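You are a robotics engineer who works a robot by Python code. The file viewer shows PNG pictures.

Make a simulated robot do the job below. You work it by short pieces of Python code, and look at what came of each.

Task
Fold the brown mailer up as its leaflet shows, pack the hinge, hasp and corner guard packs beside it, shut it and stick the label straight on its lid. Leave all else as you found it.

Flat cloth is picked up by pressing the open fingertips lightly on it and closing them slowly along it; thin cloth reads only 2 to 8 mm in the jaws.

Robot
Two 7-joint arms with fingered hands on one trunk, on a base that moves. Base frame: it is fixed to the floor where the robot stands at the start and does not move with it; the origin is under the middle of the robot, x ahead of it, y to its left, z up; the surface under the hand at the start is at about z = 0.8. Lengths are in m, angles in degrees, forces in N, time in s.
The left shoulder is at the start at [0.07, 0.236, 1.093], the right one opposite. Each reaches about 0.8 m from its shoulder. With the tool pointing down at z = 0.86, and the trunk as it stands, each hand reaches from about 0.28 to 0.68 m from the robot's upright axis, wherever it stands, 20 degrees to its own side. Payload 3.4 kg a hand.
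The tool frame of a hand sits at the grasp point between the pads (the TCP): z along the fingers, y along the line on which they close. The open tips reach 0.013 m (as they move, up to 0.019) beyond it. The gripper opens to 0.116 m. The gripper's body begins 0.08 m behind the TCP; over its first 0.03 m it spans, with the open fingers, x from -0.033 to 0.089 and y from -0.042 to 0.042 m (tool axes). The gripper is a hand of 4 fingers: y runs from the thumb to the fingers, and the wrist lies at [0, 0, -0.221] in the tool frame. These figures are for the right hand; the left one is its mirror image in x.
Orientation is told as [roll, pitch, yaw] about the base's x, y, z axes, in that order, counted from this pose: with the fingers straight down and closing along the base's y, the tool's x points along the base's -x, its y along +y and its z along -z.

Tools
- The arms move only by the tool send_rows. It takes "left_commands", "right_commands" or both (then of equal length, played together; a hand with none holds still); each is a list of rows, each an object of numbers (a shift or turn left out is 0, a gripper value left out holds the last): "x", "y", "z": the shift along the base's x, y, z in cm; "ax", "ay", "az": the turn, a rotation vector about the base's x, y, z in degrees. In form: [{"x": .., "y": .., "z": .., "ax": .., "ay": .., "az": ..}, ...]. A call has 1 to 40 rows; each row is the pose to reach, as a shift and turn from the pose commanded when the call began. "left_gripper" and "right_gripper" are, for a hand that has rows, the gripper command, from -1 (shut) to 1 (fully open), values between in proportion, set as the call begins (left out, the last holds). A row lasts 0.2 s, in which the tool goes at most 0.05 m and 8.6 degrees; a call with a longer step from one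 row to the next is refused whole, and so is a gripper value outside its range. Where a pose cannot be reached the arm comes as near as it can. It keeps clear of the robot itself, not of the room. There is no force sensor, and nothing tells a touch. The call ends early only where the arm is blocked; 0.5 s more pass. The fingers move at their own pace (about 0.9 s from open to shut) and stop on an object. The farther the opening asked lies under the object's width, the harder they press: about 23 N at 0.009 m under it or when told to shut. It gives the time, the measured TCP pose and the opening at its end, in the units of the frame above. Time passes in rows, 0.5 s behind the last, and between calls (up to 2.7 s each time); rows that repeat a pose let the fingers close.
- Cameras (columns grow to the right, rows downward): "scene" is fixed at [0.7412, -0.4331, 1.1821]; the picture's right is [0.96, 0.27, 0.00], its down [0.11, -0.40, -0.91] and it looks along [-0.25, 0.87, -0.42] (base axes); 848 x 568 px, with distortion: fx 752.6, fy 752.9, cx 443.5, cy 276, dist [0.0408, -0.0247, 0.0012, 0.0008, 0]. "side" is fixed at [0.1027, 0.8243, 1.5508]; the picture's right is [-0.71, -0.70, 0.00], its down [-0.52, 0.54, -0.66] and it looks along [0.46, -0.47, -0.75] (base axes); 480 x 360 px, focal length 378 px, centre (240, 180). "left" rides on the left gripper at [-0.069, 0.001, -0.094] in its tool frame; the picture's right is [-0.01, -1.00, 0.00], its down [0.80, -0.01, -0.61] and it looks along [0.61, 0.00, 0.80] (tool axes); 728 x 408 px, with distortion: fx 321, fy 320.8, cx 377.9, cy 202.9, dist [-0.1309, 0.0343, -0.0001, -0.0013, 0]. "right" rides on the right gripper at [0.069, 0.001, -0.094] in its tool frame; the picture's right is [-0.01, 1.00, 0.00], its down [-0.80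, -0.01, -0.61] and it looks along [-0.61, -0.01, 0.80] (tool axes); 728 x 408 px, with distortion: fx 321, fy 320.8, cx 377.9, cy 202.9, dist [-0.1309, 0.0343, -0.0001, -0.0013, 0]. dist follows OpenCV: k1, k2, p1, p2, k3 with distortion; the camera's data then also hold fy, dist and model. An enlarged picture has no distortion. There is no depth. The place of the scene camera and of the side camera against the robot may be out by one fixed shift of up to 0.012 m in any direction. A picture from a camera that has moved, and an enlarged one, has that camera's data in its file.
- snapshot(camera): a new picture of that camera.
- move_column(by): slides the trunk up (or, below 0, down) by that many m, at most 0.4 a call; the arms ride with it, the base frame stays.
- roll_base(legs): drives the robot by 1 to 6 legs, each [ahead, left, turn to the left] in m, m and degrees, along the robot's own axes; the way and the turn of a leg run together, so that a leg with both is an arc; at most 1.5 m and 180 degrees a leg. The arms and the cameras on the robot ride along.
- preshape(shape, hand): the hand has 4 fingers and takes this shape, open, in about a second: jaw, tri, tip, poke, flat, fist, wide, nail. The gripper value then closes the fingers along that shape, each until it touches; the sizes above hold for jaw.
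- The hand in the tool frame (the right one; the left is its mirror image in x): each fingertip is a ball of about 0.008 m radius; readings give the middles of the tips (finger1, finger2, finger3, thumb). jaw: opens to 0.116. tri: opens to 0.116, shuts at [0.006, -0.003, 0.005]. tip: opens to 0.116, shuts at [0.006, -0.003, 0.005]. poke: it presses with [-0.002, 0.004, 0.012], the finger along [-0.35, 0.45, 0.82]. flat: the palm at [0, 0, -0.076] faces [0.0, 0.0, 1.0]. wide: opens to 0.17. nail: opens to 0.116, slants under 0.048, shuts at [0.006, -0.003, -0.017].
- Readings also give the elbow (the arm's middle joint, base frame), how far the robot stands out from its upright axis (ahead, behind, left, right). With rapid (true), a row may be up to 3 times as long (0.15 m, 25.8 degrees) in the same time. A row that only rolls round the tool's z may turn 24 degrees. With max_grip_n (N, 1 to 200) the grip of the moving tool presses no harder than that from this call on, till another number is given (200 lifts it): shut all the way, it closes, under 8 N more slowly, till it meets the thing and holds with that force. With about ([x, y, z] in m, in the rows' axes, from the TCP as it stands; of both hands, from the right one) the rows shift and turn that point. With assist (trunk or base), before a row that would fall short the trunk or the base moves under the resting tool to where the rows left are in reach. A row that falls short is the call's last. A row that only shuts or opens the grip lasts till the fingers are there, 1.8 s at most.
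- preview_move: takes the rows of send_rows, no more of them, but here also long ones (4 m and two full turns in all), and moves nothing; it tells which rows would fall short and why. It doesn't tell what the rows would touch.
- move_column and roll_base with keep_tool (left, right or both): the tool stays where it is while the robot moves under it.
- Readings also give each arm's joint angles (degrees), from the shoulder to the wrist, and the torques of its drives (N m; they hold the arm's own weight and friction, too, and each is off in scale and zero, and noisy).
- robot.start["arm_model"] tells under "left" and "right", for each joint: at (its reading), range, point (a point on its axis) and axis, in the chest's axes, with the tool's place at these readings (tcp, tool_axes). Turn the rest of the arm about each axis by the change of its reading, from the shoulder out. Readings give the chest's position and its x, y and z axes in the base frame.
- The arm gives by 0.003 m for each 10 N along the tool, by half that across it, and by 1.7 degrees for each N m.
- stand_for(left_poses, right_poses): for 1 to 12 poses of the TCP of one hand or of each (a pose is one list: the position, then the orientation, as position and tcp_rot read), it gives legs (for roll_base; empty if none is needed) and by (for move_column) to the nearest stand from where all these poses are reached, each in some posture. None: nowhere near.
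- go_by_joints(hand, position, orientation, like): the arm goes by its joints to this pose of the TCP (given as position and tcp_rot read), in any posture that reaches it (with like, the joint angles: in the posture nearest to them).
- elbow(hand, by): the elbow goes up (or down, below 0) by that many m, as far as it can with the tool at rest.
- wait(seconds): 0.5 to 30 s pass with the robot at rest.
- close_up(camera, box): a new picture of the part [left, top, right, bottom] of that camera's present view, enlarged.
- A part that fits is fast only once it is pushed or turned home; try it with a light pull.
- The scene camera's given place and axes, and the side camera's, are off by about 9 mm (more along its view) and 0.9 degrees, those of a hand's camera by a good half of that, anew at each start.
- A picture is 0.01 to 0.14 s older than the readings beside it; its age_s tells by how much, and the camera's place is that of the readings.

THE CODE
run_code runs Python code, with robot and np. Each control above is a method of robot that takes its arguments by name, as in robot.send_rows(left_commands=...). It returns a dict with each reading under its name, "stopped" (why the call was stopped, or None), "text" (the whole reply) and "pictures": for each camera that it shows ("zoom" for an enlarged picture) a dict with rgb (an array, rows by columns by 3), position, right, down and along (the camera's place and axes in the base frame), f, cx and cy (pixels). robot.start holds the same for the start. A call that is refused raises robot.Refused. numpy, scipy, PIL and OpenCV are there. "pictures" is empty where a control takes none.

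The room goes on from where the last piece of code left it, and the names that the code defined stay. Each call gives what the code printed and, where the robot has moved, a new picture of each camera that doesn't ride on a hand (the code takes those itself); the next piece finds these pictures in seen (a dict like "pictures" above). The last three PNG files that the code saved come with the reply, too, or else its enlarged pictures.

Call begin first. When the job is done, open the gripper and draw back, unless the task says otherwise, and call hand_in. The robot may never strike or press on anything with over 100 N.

Request:
begin()

```text
The code runs in /workdir/runs/start0.
time_s: 0.0
left_position: [0.3417, 0.2307, 1.0176]
left_tcp_rot: [-0.1, 0.1, 0.1]
left_finger_gap: 0.1161
left_shape: jaw
left_fingertips: [[-0.0183, 0.0659, 0.0046], [0.0195, 0.0658, 0.0058], [0.019, -0.0665, 0.005], [-0.0193, -0.0656, 0.0053]]
left_joint angles: [88.0, 63.9, -56.5, 127.8, -70.0, 115.2, -21.9]
left_joint torques: [8.26, 0.22, 4.8, -1.2, -0.03, -0.04, -0.02]
left_elbow: [0.2108, 0.4707, 1.1056]
right_position: [0.4113, -0.0221, 0.9002]
right_tcp_rot: [-0.1, -0.1, 0.0]
right_finger_gap: 0.1159
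right_shape: jaw
right_fingertips: [[0.0191, 0.0655, 0.0048], [-0.0197, 0.0667, 0.0056], [-0.0191, -0.0654, 0.0052], [0.0194, -0.0663, 0.0048]]
right_joint angles: [67.1, 16.4, -61.3, 104.1, 72.0, -115.3, -12.0]
right_joint torques: [14.89, -1.61, 5.52, 3.07, 0.01, -0.08, -0.02]
right_elbow: [0.3247, -0.2889, 1.0008]
trunk travel left (down, up): [-0.6, 0.34]
robot x, y, heading: [0.0011, 0.0021, 0.2]
stands out: [0.453, 0.263, 0.543, 0.352]
chest position: [0.0028, 0.001, 1.0929]
chest axes: [[1.0, 0.0, -0.0025], [0.0, 1.0, -0.0009], [0.0025, 0.0009, 1.0]]
at 0 s; pictures: scene, side
```

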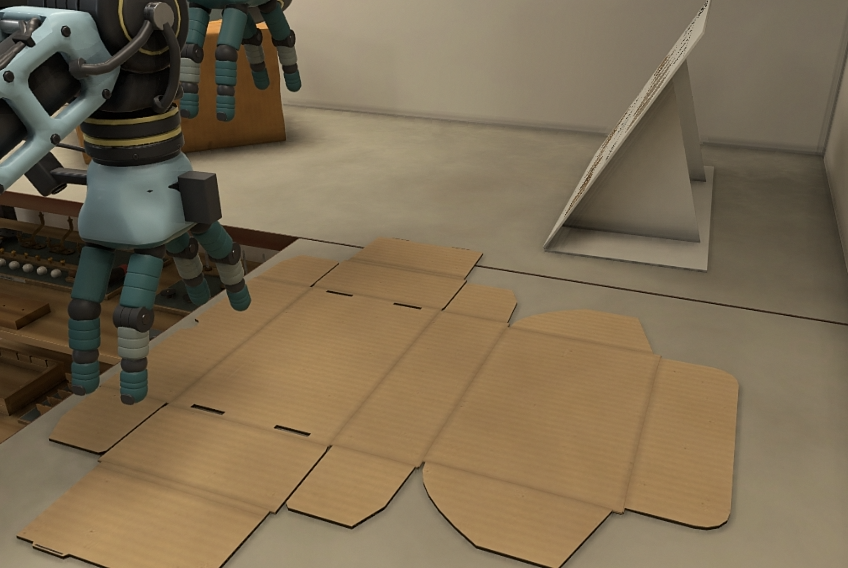

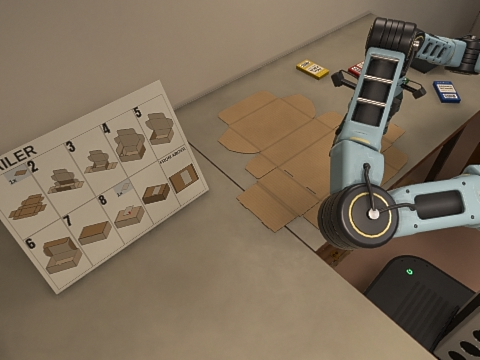

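```python
from PIL import Image
import cv2, json
def save(p,name):
    Image.fromarray(np.asarray(p['rgb']).astype(np.uint8)).save(name)
r=robot.close_up(camera='side',box=[0,70,220,300]); save(r['pictures']['zoom'],'a.png')
r=robot.snapshot(camera='left'); save(r['pictures']['left'],'b.png'); print({k:v for k,v in r['pictures']['left'].items() if k!='rgb'})
r=robot.snapshot(camera='right'); save(r['pictures']['right'],'c.png'); print({k:v for k,v in r['pictures']['right'].items() if k!='rgb'})
print(robot.start.keys()); print(robot.start['arm_model'])
```

```text
{'position': array([0.4105, 0.2317, 1.1139]), 'right': array([ 0.0058, -1.    ,  0.0011]), 'down': array([-0.7944, -0.0039,  0.6074]), 'along': array([-0.6074, -0.0044, -0.7944]), 'f': 321.0, 'cx': 377.9, 'cy': 202.9, 'fy': 320.8, 'dist': array([-1.309e-01,  3.430e-02, -1.000e-04, -1.300e-03,  0.000e+00]), 'model': 'radial', 'age_s': 0.027}
{'position': array([ 0.3416, -0.0211,  0.9948]), 'right': array([ 0.009 ,  1.    , -0.0013]), 'down': array([ 0.7945, -0.0065,  0.6072]), 'along': array([ 0.6071, -0.0065, -0.7945]), 'f': 321.0, 'cx': 377.9, 'cy': 202.9, 'fy': 320.8, 'dist': array([-1.309e-01,  3.430e-02, -1.000e-04, -1.300e-03,  0.000e+00]), 'model': 'radial', 'age_s': 0.018}
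dict_keys(['stopped', 'text', 'time_s', 'left_position', 'left_tcp_rot', 'left_finger_gap', 'left_shape', 'left_fingertips', 'left_joint angles', 'left_joint torques', 'left_elbow', 'right_position', 'right_tcp_rot', 'right_finger_gap', 'right_shape', 'right_fingertips', 'right_joint angles', 'right_joint torques', 'right_elbow', 'trunk travel left (down, up)', 'robot x, y, heading', 'stands out', 'chest position', 'chest axes', 'pictures', 'arm_model'])
{'left': {'at': [88.05, 63.88, -56.45, 127.78, -70.0, 115.15, -21.87], 'range': [[-66.0, 170.0], [-23.0, 147.0], [-147.0, 147.0], [2.0, 144.0], [-164.0, 164.0], [-115.0, 115.0], [-172.0, 172.0]], 'point': [[0.0672, 0.1682, 0.0004], [0.0672, 0.2351, 0.0005], [0.1033, 0.3088, -0.0006], [0.2095, 0.4701, 0.0121], [0.2655, 0.4024, 0.0624], [0.3347, 0.2289, 0.1502], [0.3349, 0.229, 0.0952]], 'axis': [[0.0, -1.0, -0.0009], [0.0315, -0.0009, 0.9995], [-0.44, -0.8979, 0.0131], [0.4697, -0.2425, -0.8489], [-0.3354, 0.8405, -0.4256], [0.928, 0.3725, 0.0042], [-0.0041, -0.0009, 1.0]], 'slides': [False, False, False, False, False, False, False], 'tcp': [0.3356, 0.2291, -0.0712], 'tool_axes': [[-1.0, 0.0001, -0.0041], [0.0, 1.0, 0.0009], [0.0041, 0.0009, -1.0]]}, 'right': {'at': [67.1, 16.42, -61.27, 104.15, 71.99, -115.28, -11.99], 'range': [[-66.0, 170.0], [-23.0, 147.0], [-147.0, 147.0], [2.0, 144.0], [-164.0, 164.0], [-115.0, 115.0], [-172.0, 172.0]], 'point': [[0.0672, -0.1702, 0.0001], [0.0672, -0.2371, 0.0], [0.1398, -0.2603, -0.0304], [0.321, -0.2902, -0.0915], [0.3666, -0.2063, -0.0578], [0.4049, -0.0238, 0.0306], [0.4051, -0.0237, -0.0244]], 'axis': [[0.0, -1.0, -0.0009], [-0.3868, 0.0008, -0.9222], [0.8846, -0.2823, -0.3713], [0.2139, -0.4618, 0.8608], [0.1857, 0.8843, 0.4283], [0.9782, -0.2076, 0.0046], [0.0048, 0.0005, -1.0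]], 'slides': [False, False, False, False, False, False, False], 'tcp': [0.4059, -0.0237, -0.1908], 'tool_axes': [[-1.0, -0.0002, -0.0048], [-0.0002, 1.0, 0.0005], [0.0048, 0.0005, -1.0]]}}
at 0 s; pictures: a.png, b.png, c.png
```

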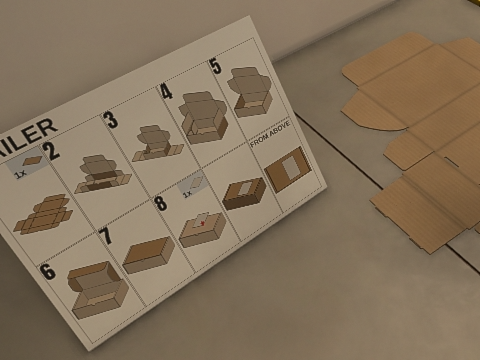

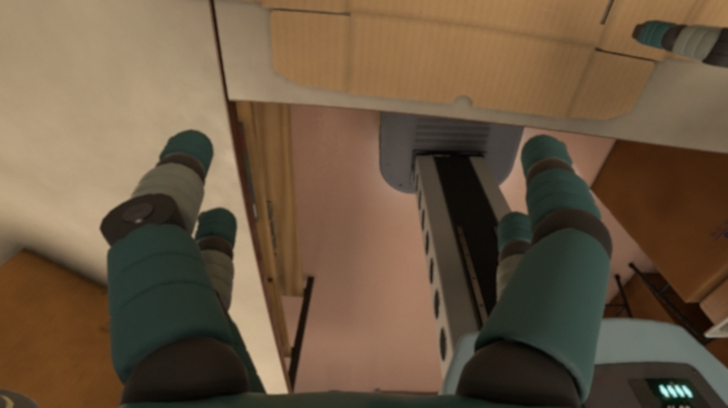

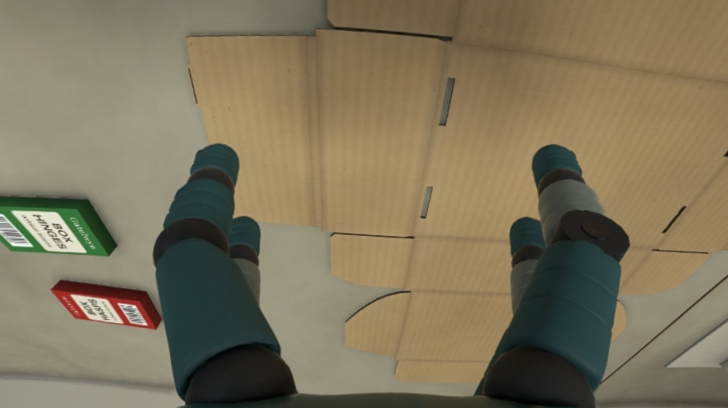

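```python
def zoom(cam,box,name,rot=0,sc=1):
    r=robot.close_up(camera=cam,box=box); p=r['pictures']['zoom']
    im=Image.fromarray(np.asarray(p['rgb']).astype(np.uint8))
    if sc!=1: im=im.resize((int(im.width*sc),int(im.height*sc)),Image.LANCZOS)
    if rot: im=im.rotate(rot,expand=True,resample=Image.BICUBIC)
    im.save(name); return p
zoom('side',[0,130,115,230],'a.png',sc=2)
zoom('side',[80,95,200,185],'b.png',sc=2)
zoom('side',[30,190,150,290],'c.png',sc=2)
```

```text
at 0 s; pictures: a.png, b.png, c.png
```

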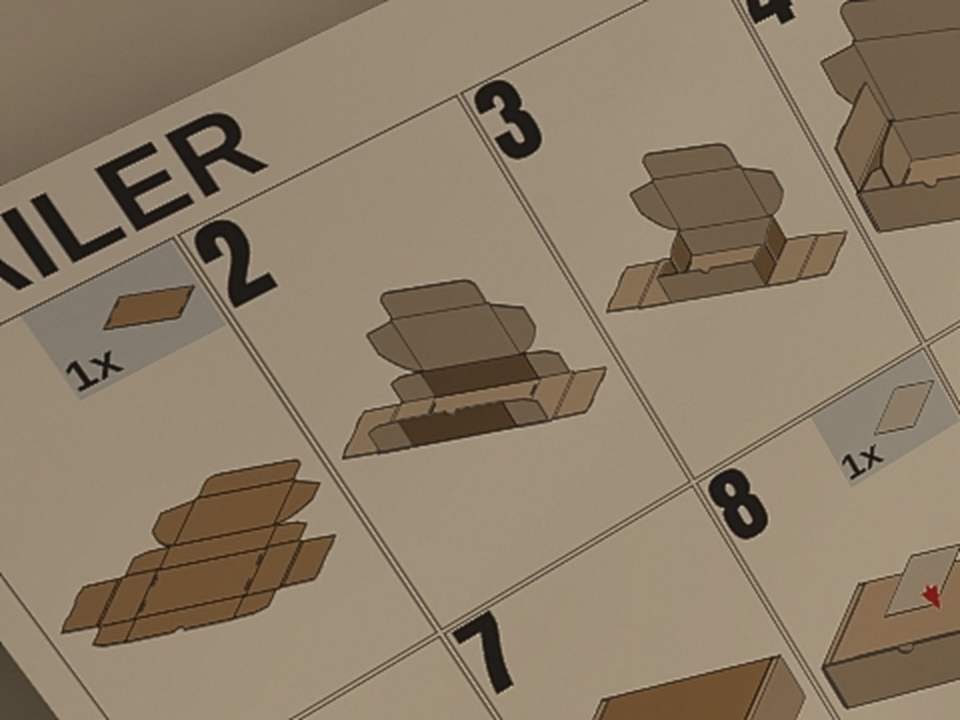

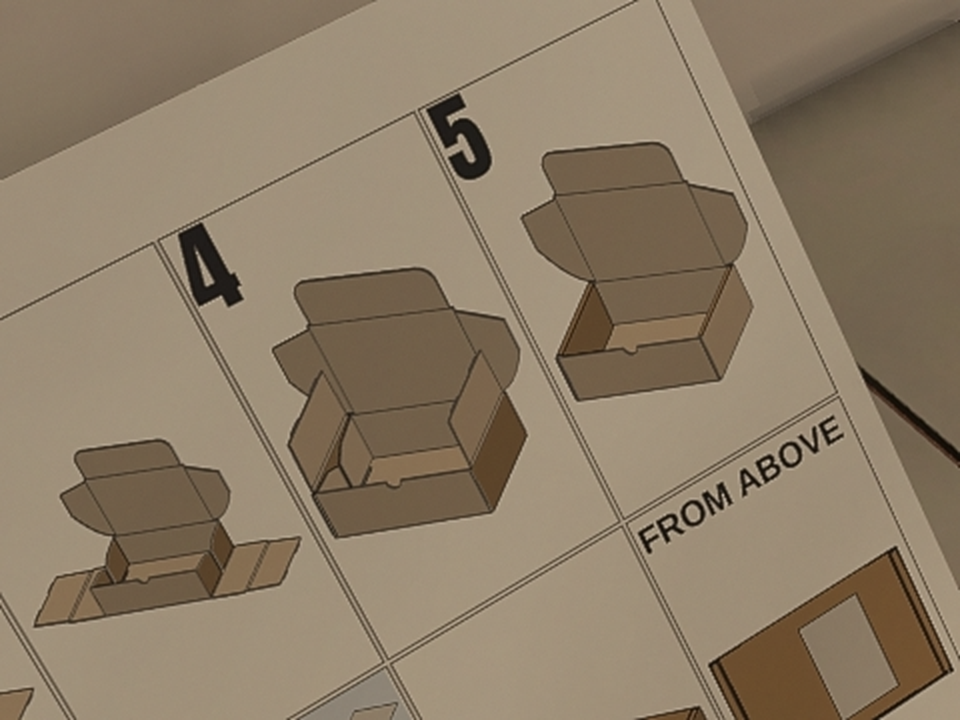

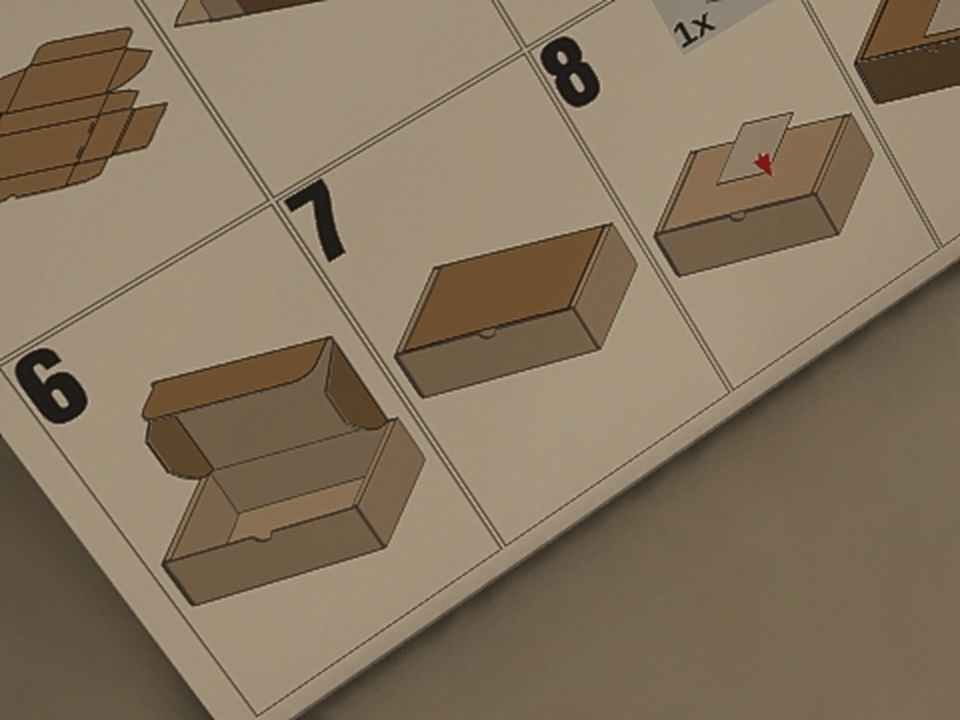

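```python
zoom('side',[105,145,215,235],'a.png',sc=2)
zoom('side',[280,20,480,170],'b.png',sc=2)
zoom('side',[200,70,400,240],'c.png',sc=2)
```

```text
at 0 s; pictures: a.png, b.png, c.png
```

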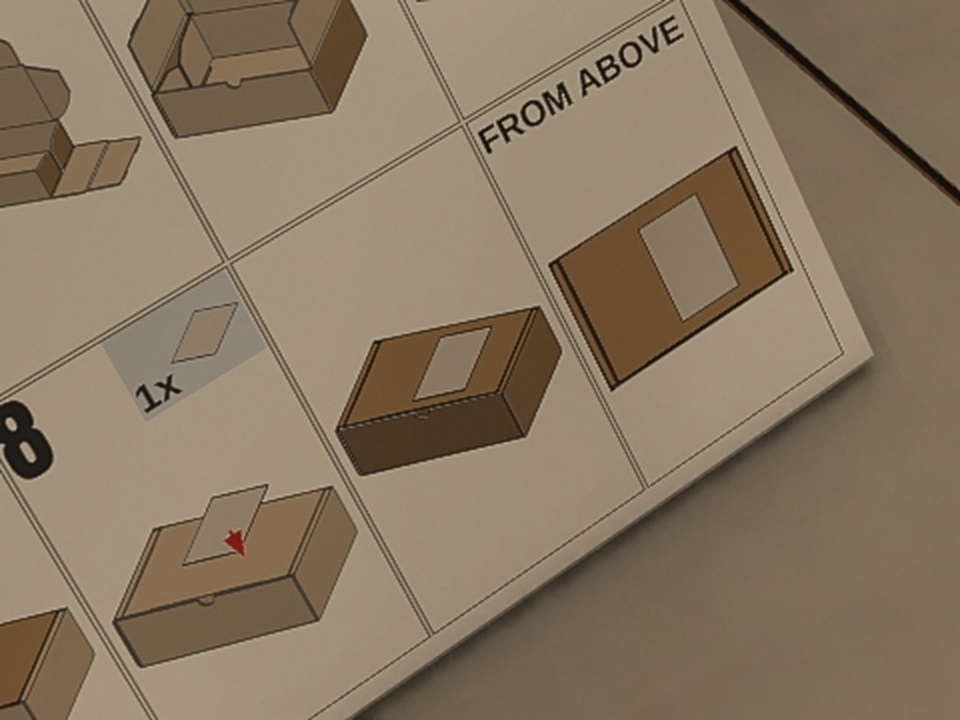

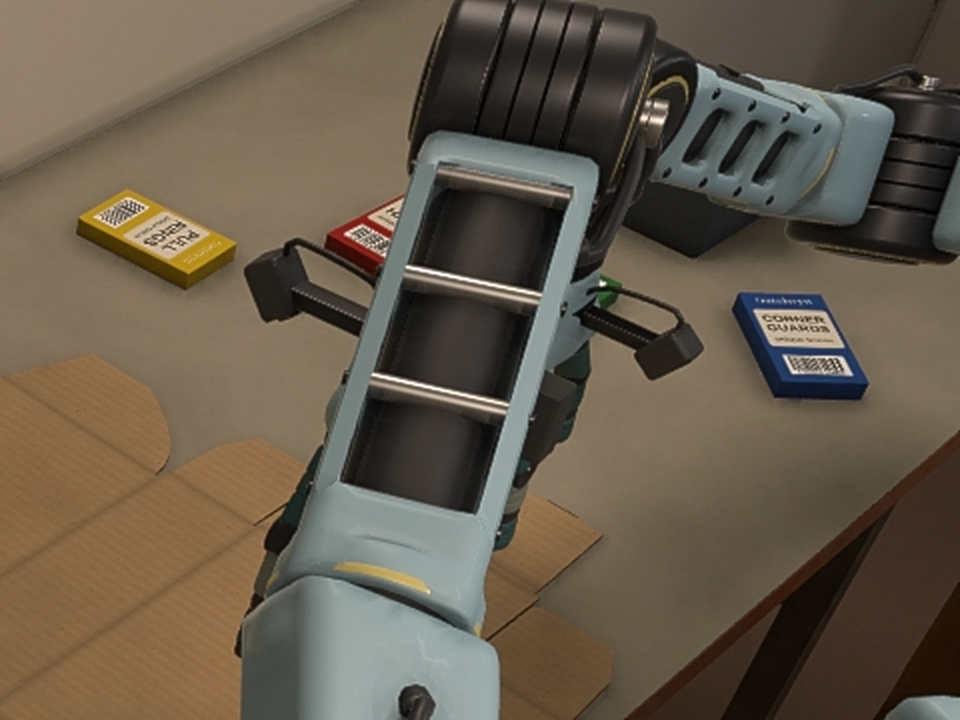

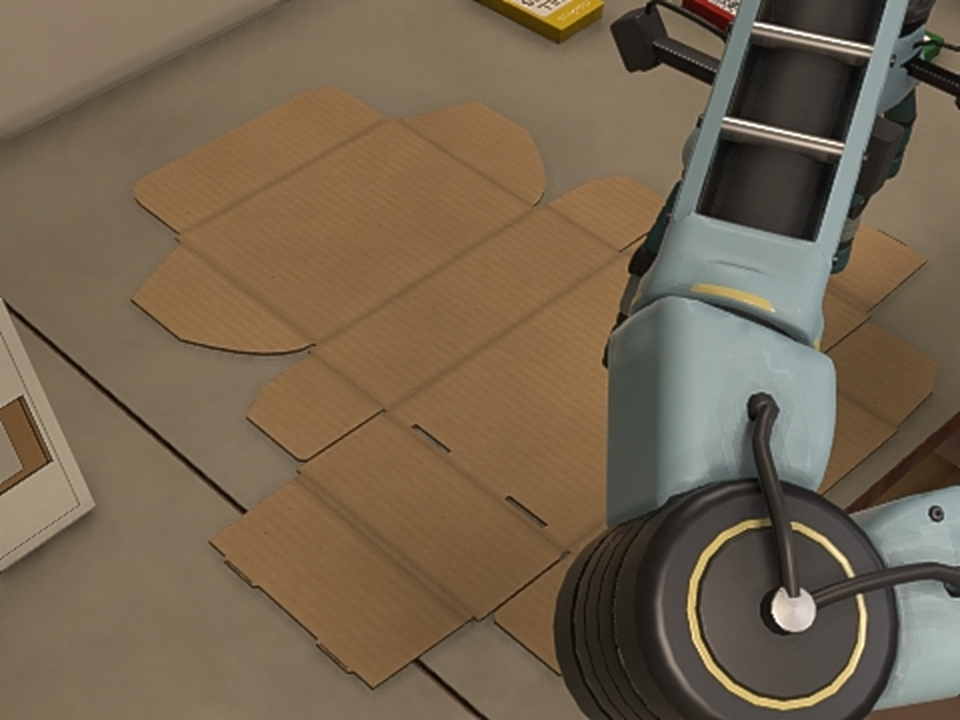

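```python
from scipy.spatial.transform import Rotation as Rot, Slerp
R0=np.diag([-1.,1,-1])
def rpy2R(r): return Rot.from_euler('xyz',r,degrees=True).as_matrix()@R0
def R2rpy(R): return Rot.from_matrix(R@R0).as_euler('xyz',degrees=True)
S={'last':robot.start}
CMD={h:[np.array(robot.start[h+'_position'],float),rpy2R(robot.start[h+'_tcp_rot'])] for h in('left','right')}
def upd(r): S['last']=r; return r
def meas(h): r=S['last']; return np.array(r[h+'_position'],float),rpy2R(r[h+'_tcp_rot'])
def sync(h=None):
    for k in ([h] if h else ['left','right']): CMD[k]=list(meas(k))
def st(hs=('left','right')):
    r=S['last']
    for h in hs: print(h,r[h+'_position'],r[h+'_tcp_rot'],'gap',r[h+'_finger_gap'],'err',np.round((np.array(r[h+'_position'])-CMD[h][0])*1000,1),'q',r[h+'_joint angles'],'elb',r[h+'_elbow'])
    if r.get('stopped'): print('STOPPED',r['stopped'])
def row(h,p,R):
    d=(np.array(p)-CMD[h][0])*100; a=Rot.from_matrix(R@CMD[h][1].T).as_rotvec(degrees=True)
    return dict(x=float(d[0]),y=float(d[1]),z=float(d[2]),ax=float(a[0]),ay=float(a[1]),az=float(a[2]))
def asR(o): 
    o=np.array(o,float); return o if o.shape==(3,3) else rpy2R(o)
def seg(p0,Ra,p1,Rb,n):
    sl=Slerp([0,1],Rot.from_matrix([Ra,Rb]))
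    return [(p0+(p1-p0)*t, sl(t).as_matrix()) for t in np.arange(1,n+1)/n]
def nsteps(p0,Ra,p1,Rb,v,w):
    return max(1,int(np.ceil(np.linalg.norm(p1-p0)/v)),int(np.ceil(np.degrees(Rot.from_matrix(Rb@Ra.T).magnitude())/w)))
def play(L=None,Rr=None,lg=None,rg=None,**kw):
    # L,Rr lists of (p,R) absolute
    n=max(len(L or []),len(Rr or []))
    if L: L=L+[L[-1]]*(n-len(L))
    if Rr: Rr=Rr+[Rr[-1]]*(n-len(Rr))
    for i in range(0,n,40):
        a=dict(kw)
        if L: a['left_commands']=[row('left',*x) for x in L[i:i+40]]
        if Rr: a['right_commands']=[row('right',*x) for x in Rr[i:i+40]]
        if lg is not None and L: a['left_gripper']=lg
        if rg is not None and Rr: a['right_gripper']=rg
        r=upd(robot.send_rows(**a))
        if L: CMD['left']=[np.array(L[i:i+40][-1][0]),L[i:i+40][-1][1]]
        if Rr: CMD['right']=[np.array(Rr[i:i+40][-1][0]),Rr[i:i+40][-1][1]]
        if r['stopped']:
            print('STOPPED:',r['stopped']); print(r['text'][:600])
            if L: sync('left')
            if Rr: sync('right')
            return r
    return r
def path(h,wps,v=0.03,w=7):
    p,R=CMD[h]; out=[]
    for wp in wps:
        p1=np.array(wp[0],float); R1=R if (len(wp)<2 or wp[1] is None) else asR(wp[1])
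        out+=seg(p,R,p1,R1,nsteps(p,R,p1,R1,v,w)); p,R=p1,R1
    return out
def mv(h,p,o=None,g=None,v=0.03,w=7,**kw):
    P=path(h,[(p,o)],v,w)
    return play(L=P,lg=g,**kw) if h=='left' else play(Rr=P,rg=g,**kw)
def mvs(h,wps,g=None,v=0.03,w=7,**kw):
    P=path(h,wps,v,w)
    return play(L=P,lg=g,**kw) if h=='left' else play(Rr=P,rg=g,**kw)
def prev(h,wps):
    rows=[row(h,wp[0],asR(wp[1])) for wp in wps]
    r=robot.preview_move(**{h+'_commands':rows}); print(r['text'])
def snap(cam,name=None):
    p=robot.snapshot(camera=cam)['pictures'][cam]
    if name: save(p,name)
    return p
def Kd(p):
    K=np.array([[p['f'],0,p['cx']],[0,p.get('fy',p['f']),p['cy']],[0,0,1.]]); d=np.array(p.get('dist',np.zeros(5)),float)
    return K,d
def Rc(p):
    M=np.array([p['right'],p['down'],p['along']],float); u,_,vt=np.linalg.svd(M); return u@vt
def ray(p,uv):
    K,d=Kd(p); n=cv2.undistortPointsIter(np.array(uv,float).reshape(-1,1,2),K,d,None,None,(3,50,1e-9)).reshape(-1,2)
    v=np.c_[n,np.ones(len(n))]@Rc(p); return v/np.linalg.norm(v,axis=1,keepdims=True)
def onz(p,uv,z):
    v=ray(p,uv); c=np.array(p['position']); return c+v*((z-c[2])/v[:,2:3])
def proj(p,X):
    K,d=Kd(p); Xc=(np.array(X,float).reshape(-1,3)-p['position'])@Rc(p).T
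    return cv2.projectPoints(Xc,np.zeros(3),np.zeros(3),K,d)[0].reshape(-1,2)
np.set_printoptions(precision=4,suppress=True,linewidth=150)
print({k:v for k,v in robot.start['pictures']['scene'].items() if k!='rgb'})
prev('right',[([0.40,-0.25,1.05],[0,0,0]),([0.40,-0.35,1.1],[0,20,0])])
```

```text
{'position': array([ 0.7412, -0.4331,  1.1821]), 'right': array([0.962, 0.273, 0.   ]), 'down': array([ 0.114 , -0.4018, -0.9086]), 'along': array([-0.2481,  0.8741, -0.4176]), 'f': 752.6, 'cx': 443.5, 'cy': 276.0, 'fy': 752.9, 'dist': array([ 0.0408, -0.0247,  0.0012,  0.0008,  0.    ]), 'model': 'radial', 'age_s': 0.063}
every row is in reach
right fingertips at the last pose, as now bent (base frame): [[0.379, -0.285, 1.103], [0.414, -0.285, 1.09], [0.414, -0.417, 1.089], [0.379, -0.417, 1.102]]
at 0 s; pictures: scene, side
```

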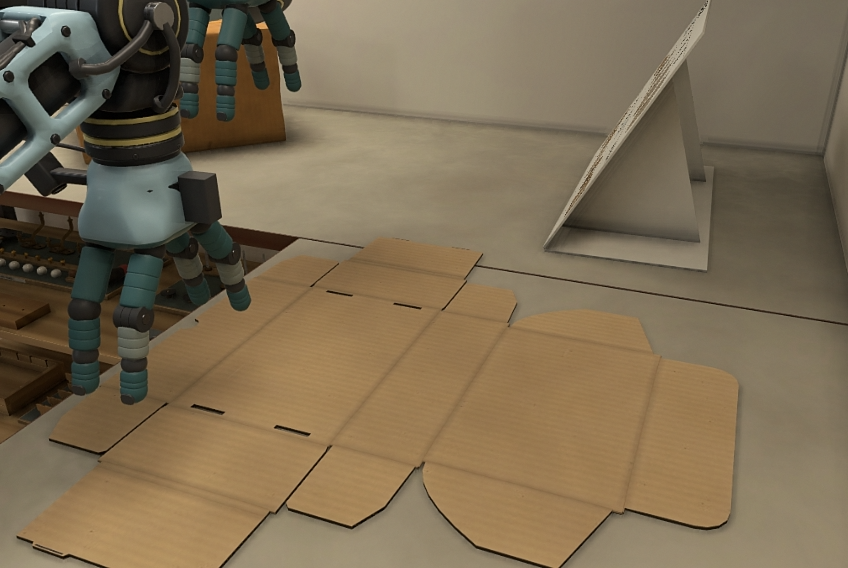

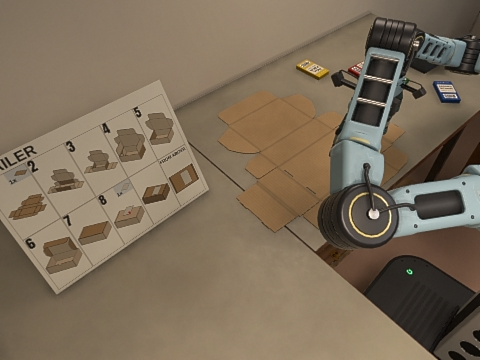

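```python
mvs('right',[([0.41,-0.05,1.05],[0,0,0]),([0.40,-0.35,1.08],[0,15,0])]); st()
p1=snap('right','a.png')
```

```text
left [0.3417, 0.2303, 1.0203] [0.0, 0.1, 0.1] gap 0.1161 err [ 0.  -0.4  2.7] q [88.4, 64.0, -56.9, 127.7, -69.9, 115.0, -22.0] elb [0.2148, 0.4692, 1.1052]
right [0.3999, -0.3494, 1.082] [0.4, 14.8, 0.2] gap 0.1159 err [-0.1  0.6  2. ] q [145.8, 57.7, -127.6, 90.1, 124.3, -115.1, -62.0] elb [0.1779, -0.4543, 1.2198]
at 4 s; pictures: scene, side, a.png
```

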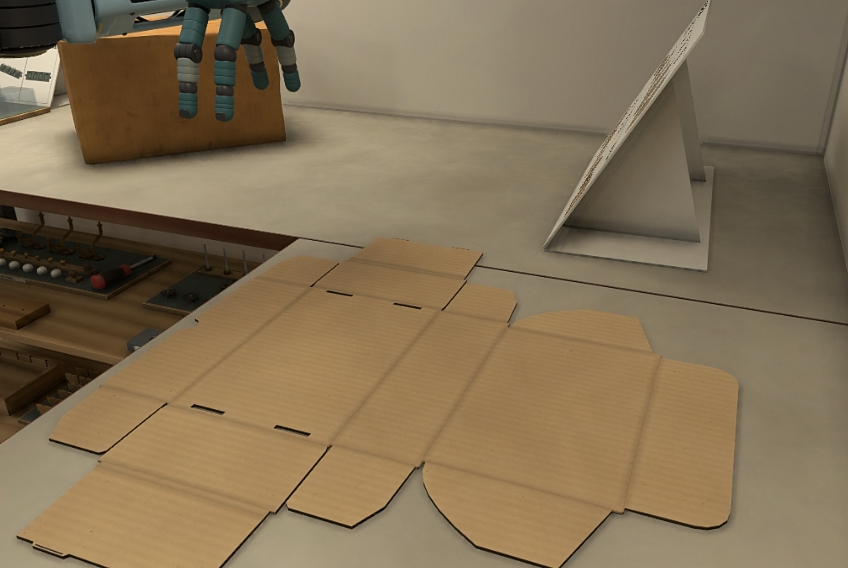

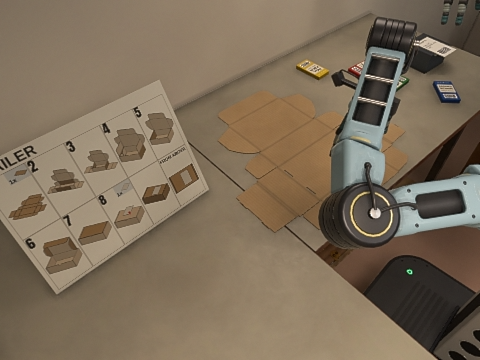

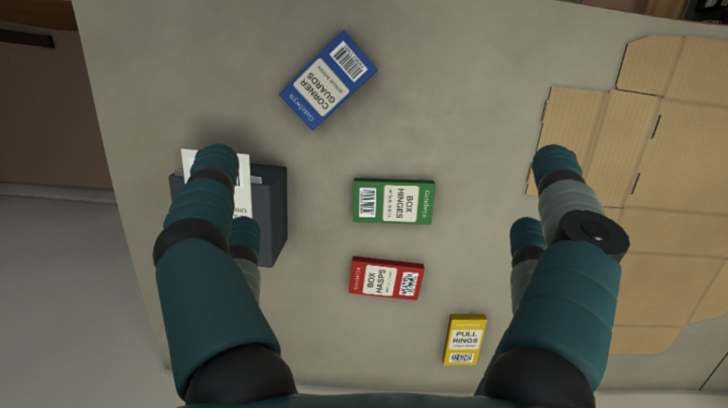

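```python
zoom('side',[400,20,470,80],'a.png',sc=2)
mv('right',[0.40,-0.53,1.06],[0,15,0]); st(['right'])
p2=snap('right','b.png')
pz2=zoom('right',[270,90,520,300],'c.png')
```

```text
right [0.3991, -0.5302, 1.0604] [0.4, 15.0, 0.2] gap 0.1159 err [-0.9 -0.2  0.4] q [150.4, 60.9, -146.6, 64.9, 111.0, -115.4, -98.2] elb [0.1625, -0.4665, 1.2085]
at 6 s; pictures: scene, side, a.png, b.png, c.png
```

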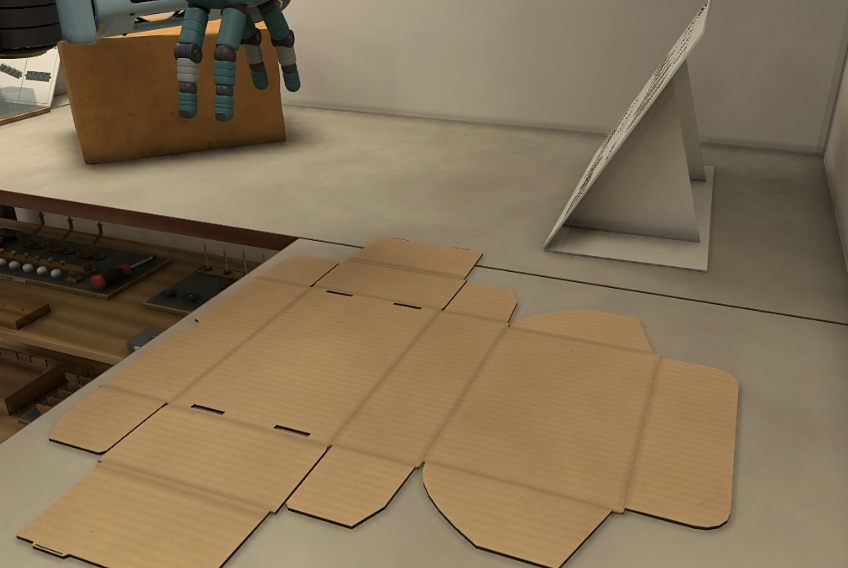

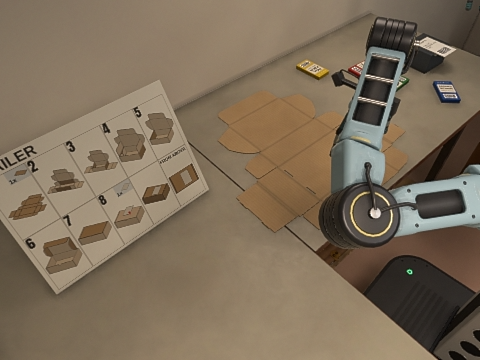

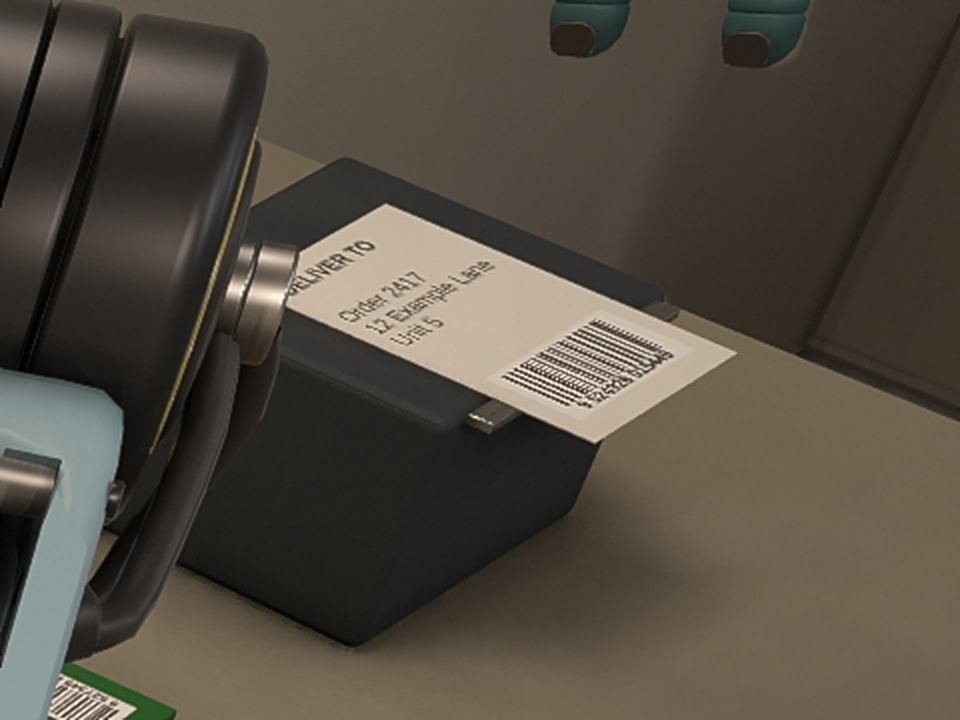

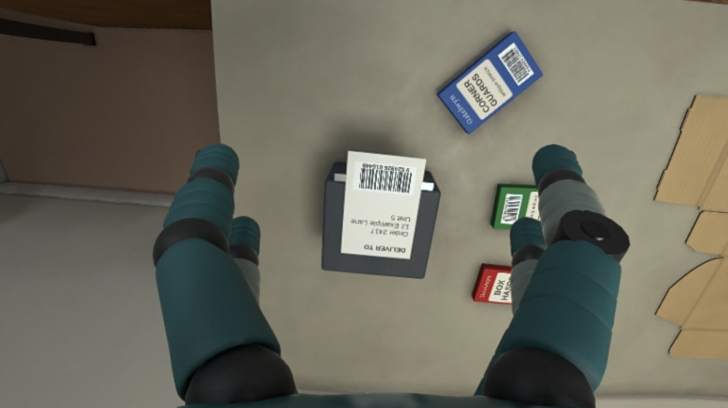

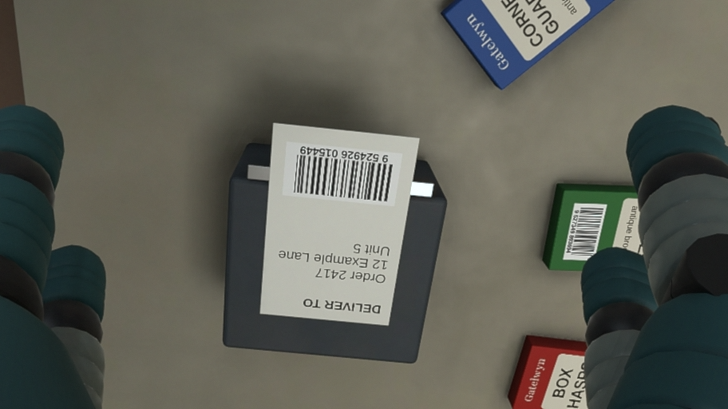

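```python
upd(robot.move_column(by=0.15)); sync(); st()
mvs('right',[([0.40,-0.3,1.15],[0,15,0]),([0.45,-0.08,1.12],[0,20,0])]); st(['right'])
p3=snap('right','a.png')
mv('right',[0.50,0.0,1.12],[0,20,0]); st(['right'])
p4=snap('right','b.png')
```

```text
left [0.3417, 0.2294, 1.1689] [0.0, 0.1, 0.1] gap 0.1161 err [0. 0. 0.] q [88.6, 63.9, -56.9, 127.5, -69.8, 115.1, -22.0] elb [0.212, 0.47, 1.2527]
right [0.4004, -0.5312, 1.2096] [0.3, 15.0, 0.2] gap 0.1159 err [0. 0. 0.] q [150.6, 60.5, -147.1, 64.9, 111.3, -115.1, -98.2] elb [0.1664, -0.4653, 1.3606]
right [0.4503, -0.0785, 1.1216] [-0.6, 20.1, -0.3] gap 0.1159 err [0.3 1.5 1.6] q [120.2, 17.4, -118.4, 77.3, 137.4, -93.6, -40.8] elb [0.3084, -0.2934, 1.3686]
right [0.4976, 0.0019, 1.1221] [-0.5, 20.1, -0.3] gap 0.1159 err [-2.4  1.9  2.1] q [110.1, -5.8, -116.0, 41.2, 137.2, -103.1, -46.8] elb [0.3268, -0.1817, 1.3252]
at 15 s; pictures: scene, side, a.png, b.png
```

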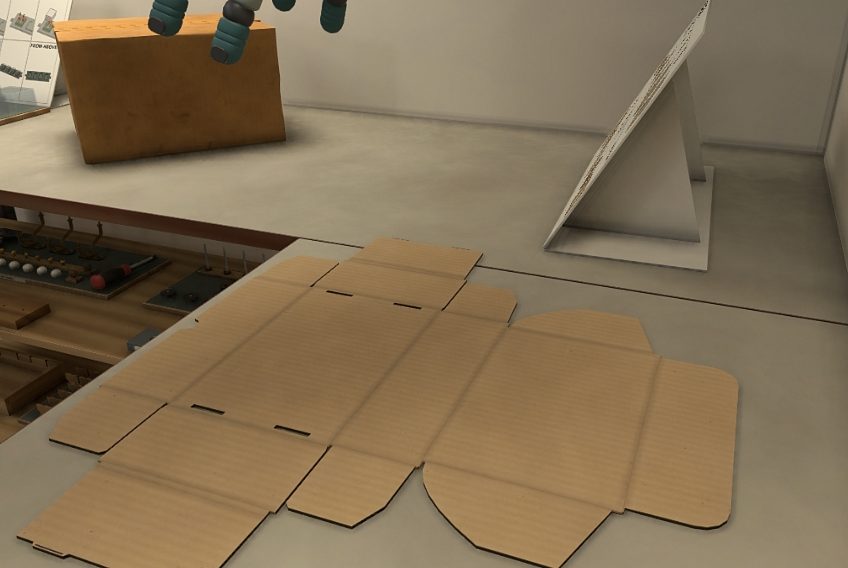

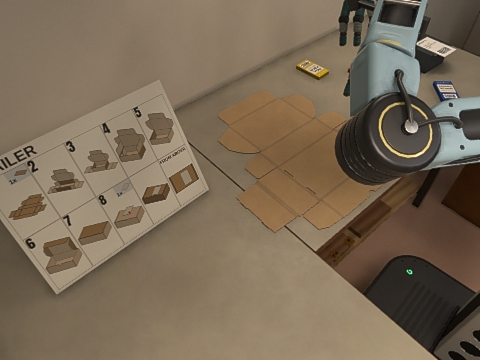

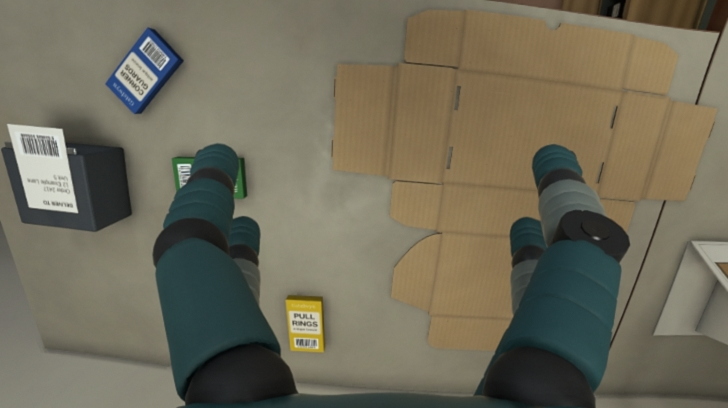

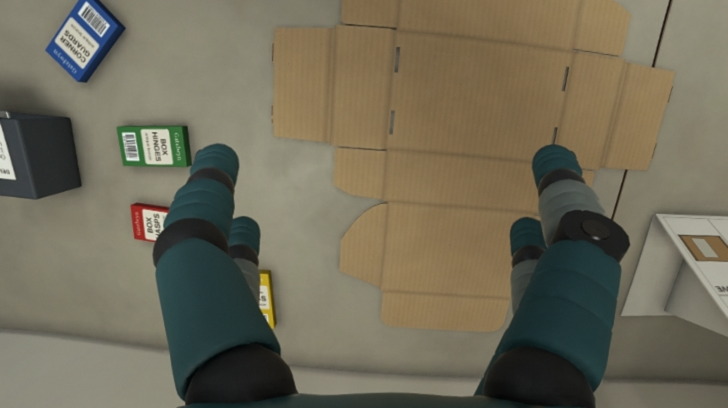

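```python
from PIL import ImageDraw
def ortho(p,z,xr=(0.25,0.85),yr=(-0.25,0.40),res=0.0006,name=None,grid=0.05):
    xs=np.arange(xr[1],xr[0],-res); ys=np.arange(yr[1],yr[0],-res)
    X,Y=np.meshgrid(xs,ys,indexing='ij')
    P=np.c_[X.ravel(),Y.ravel(),np.full(X.size,z)]
    K,d=Kd(p); Xc=(P-p['position'])@Rc(p).T
    x=Xc[:,0]/Xc[:,2]; y=Xc[:,1]/Xc[:,2]; r2=x*x+y*y; k=1+d[0]*r2+d[1]*r2*r2
    u=K[0,0]*(x*k+2*d[2]*x*y+d[3]*(r2+2*x*x))+K[0,2]; v=K[1,1]*(y*k+d[2]*(r2+2*y*y)+2*d[3]*x*y)+K[1,2]
    u[Xc[:,2]<0]=-100
    im=cv2.remap(np.asarray(p['rgb']).astype(np.uint8),u.reshape(X.shape).astype(np.float32),v.reshape(X.shape).astype(np.float32),cv2.INTER_CUBIC)
    im=Image.fromarray(im)
    if grid:
        dr=ImageDraw.Draw(im,'RGBA')
        for gx in np.arange(np.ceil(xr[0]/grid),xr[1]/grid+1e-6)*grid:
            r_=(xr[1]-gx)/res; dr.line([(0,r_),(im.width,r_)],fill=(0,0,255,70)); dr.text((2,r_),'%.3f'%gx,fill=(255,255,0,255))
        for gy in np.arange(np.ceil(yr[0]/grid),yr[1]/grid+1e-6)*grid:
            c_=(yr[1]-gy)/res; dr.line([(c_,0),(c_,im.height)],fill=(0,0,255,70)); dr.text((c_+2,2),'%.3f'%gy,fill=(255,255,0,255))
    if name: im.save(name)
    return im
ps0=snap('scene')
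ortho(ps0,0.803,name='a.png'); ortho(p3,0.803,name='b.png'); ortho(p4,0.803,name='c.png')
```

```text
at 15 s; pictures: a.png, b.png, c.png
```

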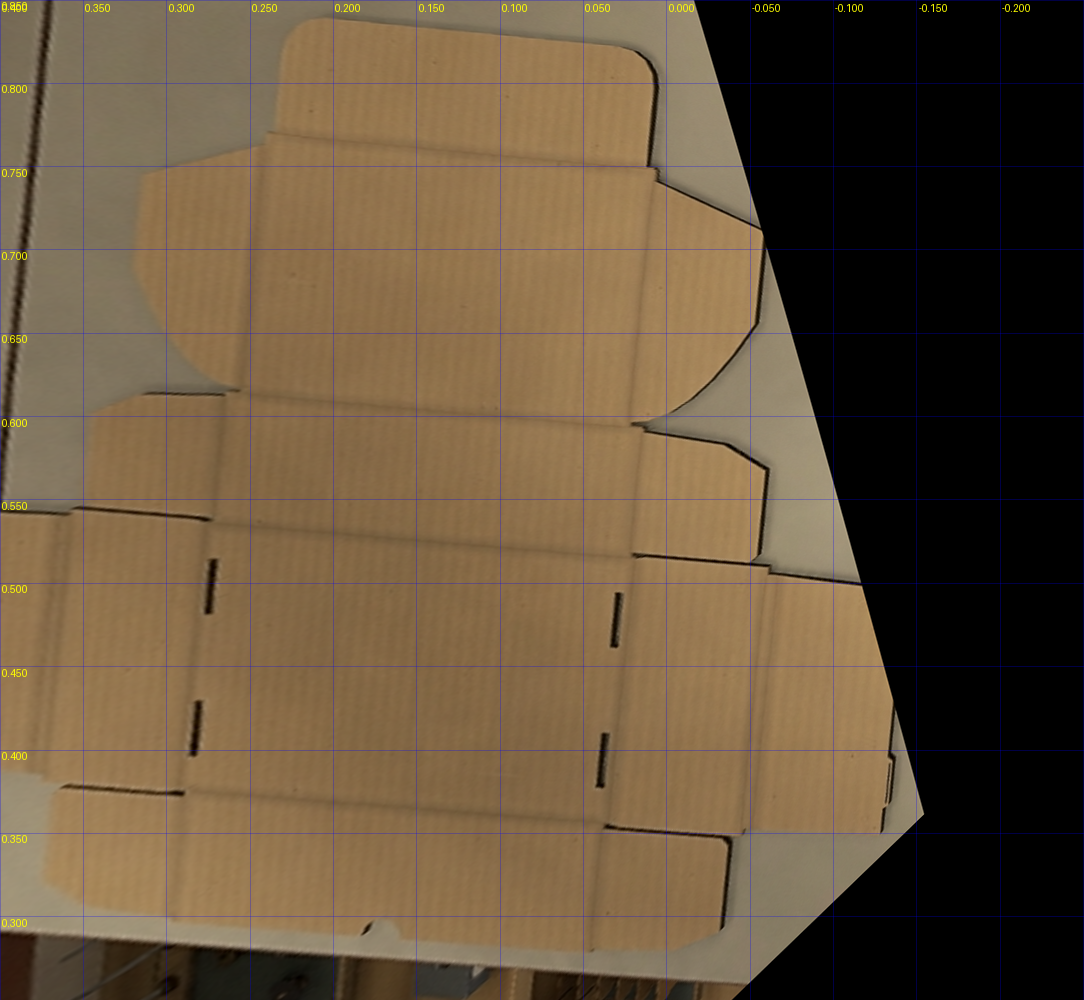

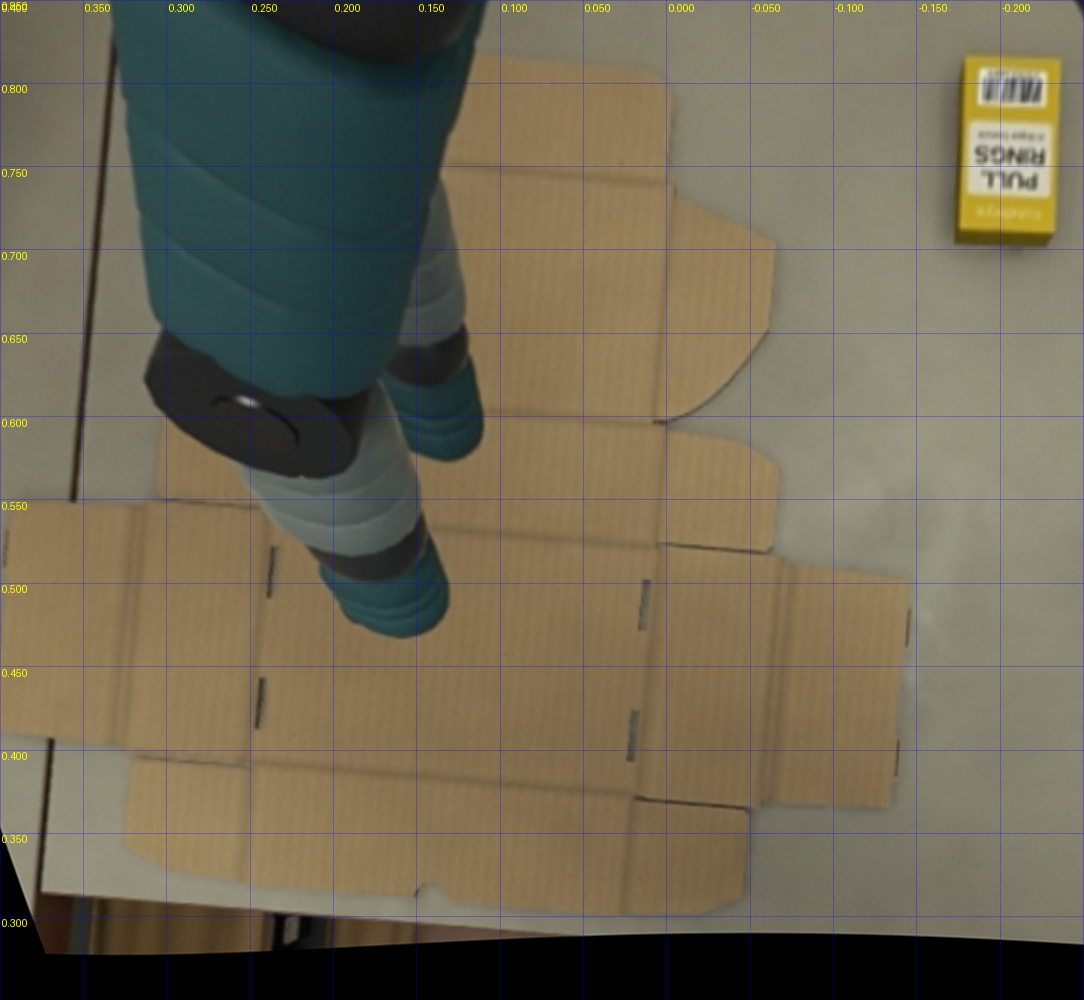

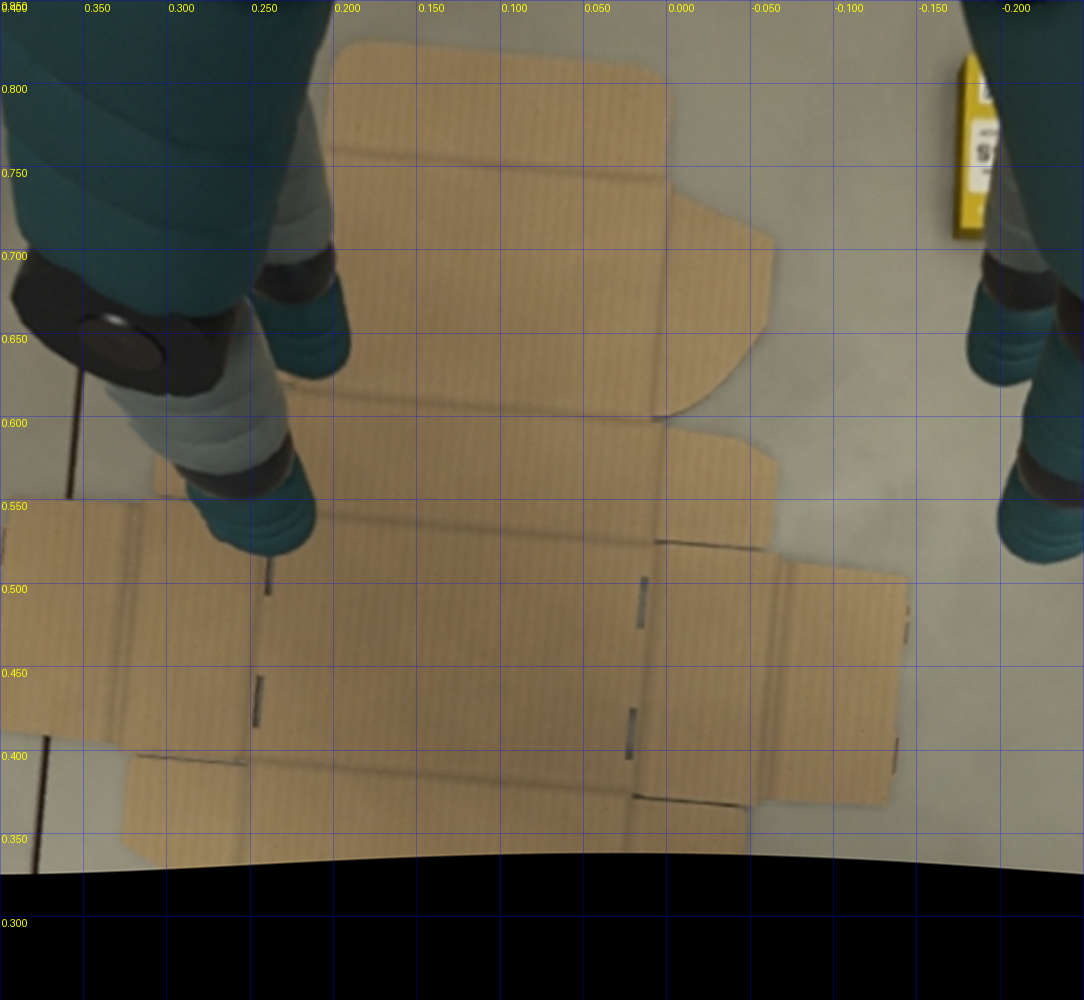

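```python
V=[('right',p3),('right',p4)]
mv('right',[0.42,0.02,0.97],[0,15,0]); st(['right']); p5=snap('right','a.png')
mv('right',[0.44,0.03,1.0],[20,5,30]); st(['right']); p6=snap('right','b.png')
mv('right',[0.44,-0.10,0.95],[25,0,60]); st(['right']); p7=snap('right','c.png')
```

```text
right [0.4176, 0.0219, 0.9718] [-0.3, 15.1, -0.2] gap 0.1159 err [-2.4  1.9  1.8] q [105.5, 3.1, -120.4, 79.6, 127.0, -71.9, -28.0] elb [0.3392, -0.2255, 1.3056]
right [0.4382, 0.031, 1.0016] [19.8, 5.0, 29.8] gap 0.1159 err [-1.8  1.   1.6] q [101.3, 14.6, -111.2, 83.5, 124.0, -67.1, -61.0] elb [0.3386, -0.2767, 1.2913]
right [0.4361, -0.0976, 0.95] [24.9, 0.2, 60.0] gap 0.1159 err [-3.9  2.4  0. ] q [94.5, 31.3, -112.7, 85.7, 121.1, -74.9, -105.1] elb [0.3192, -0.3552, 1.2517]
at 21 s; pictures: scene, side, a.png, b.png, c.png
```

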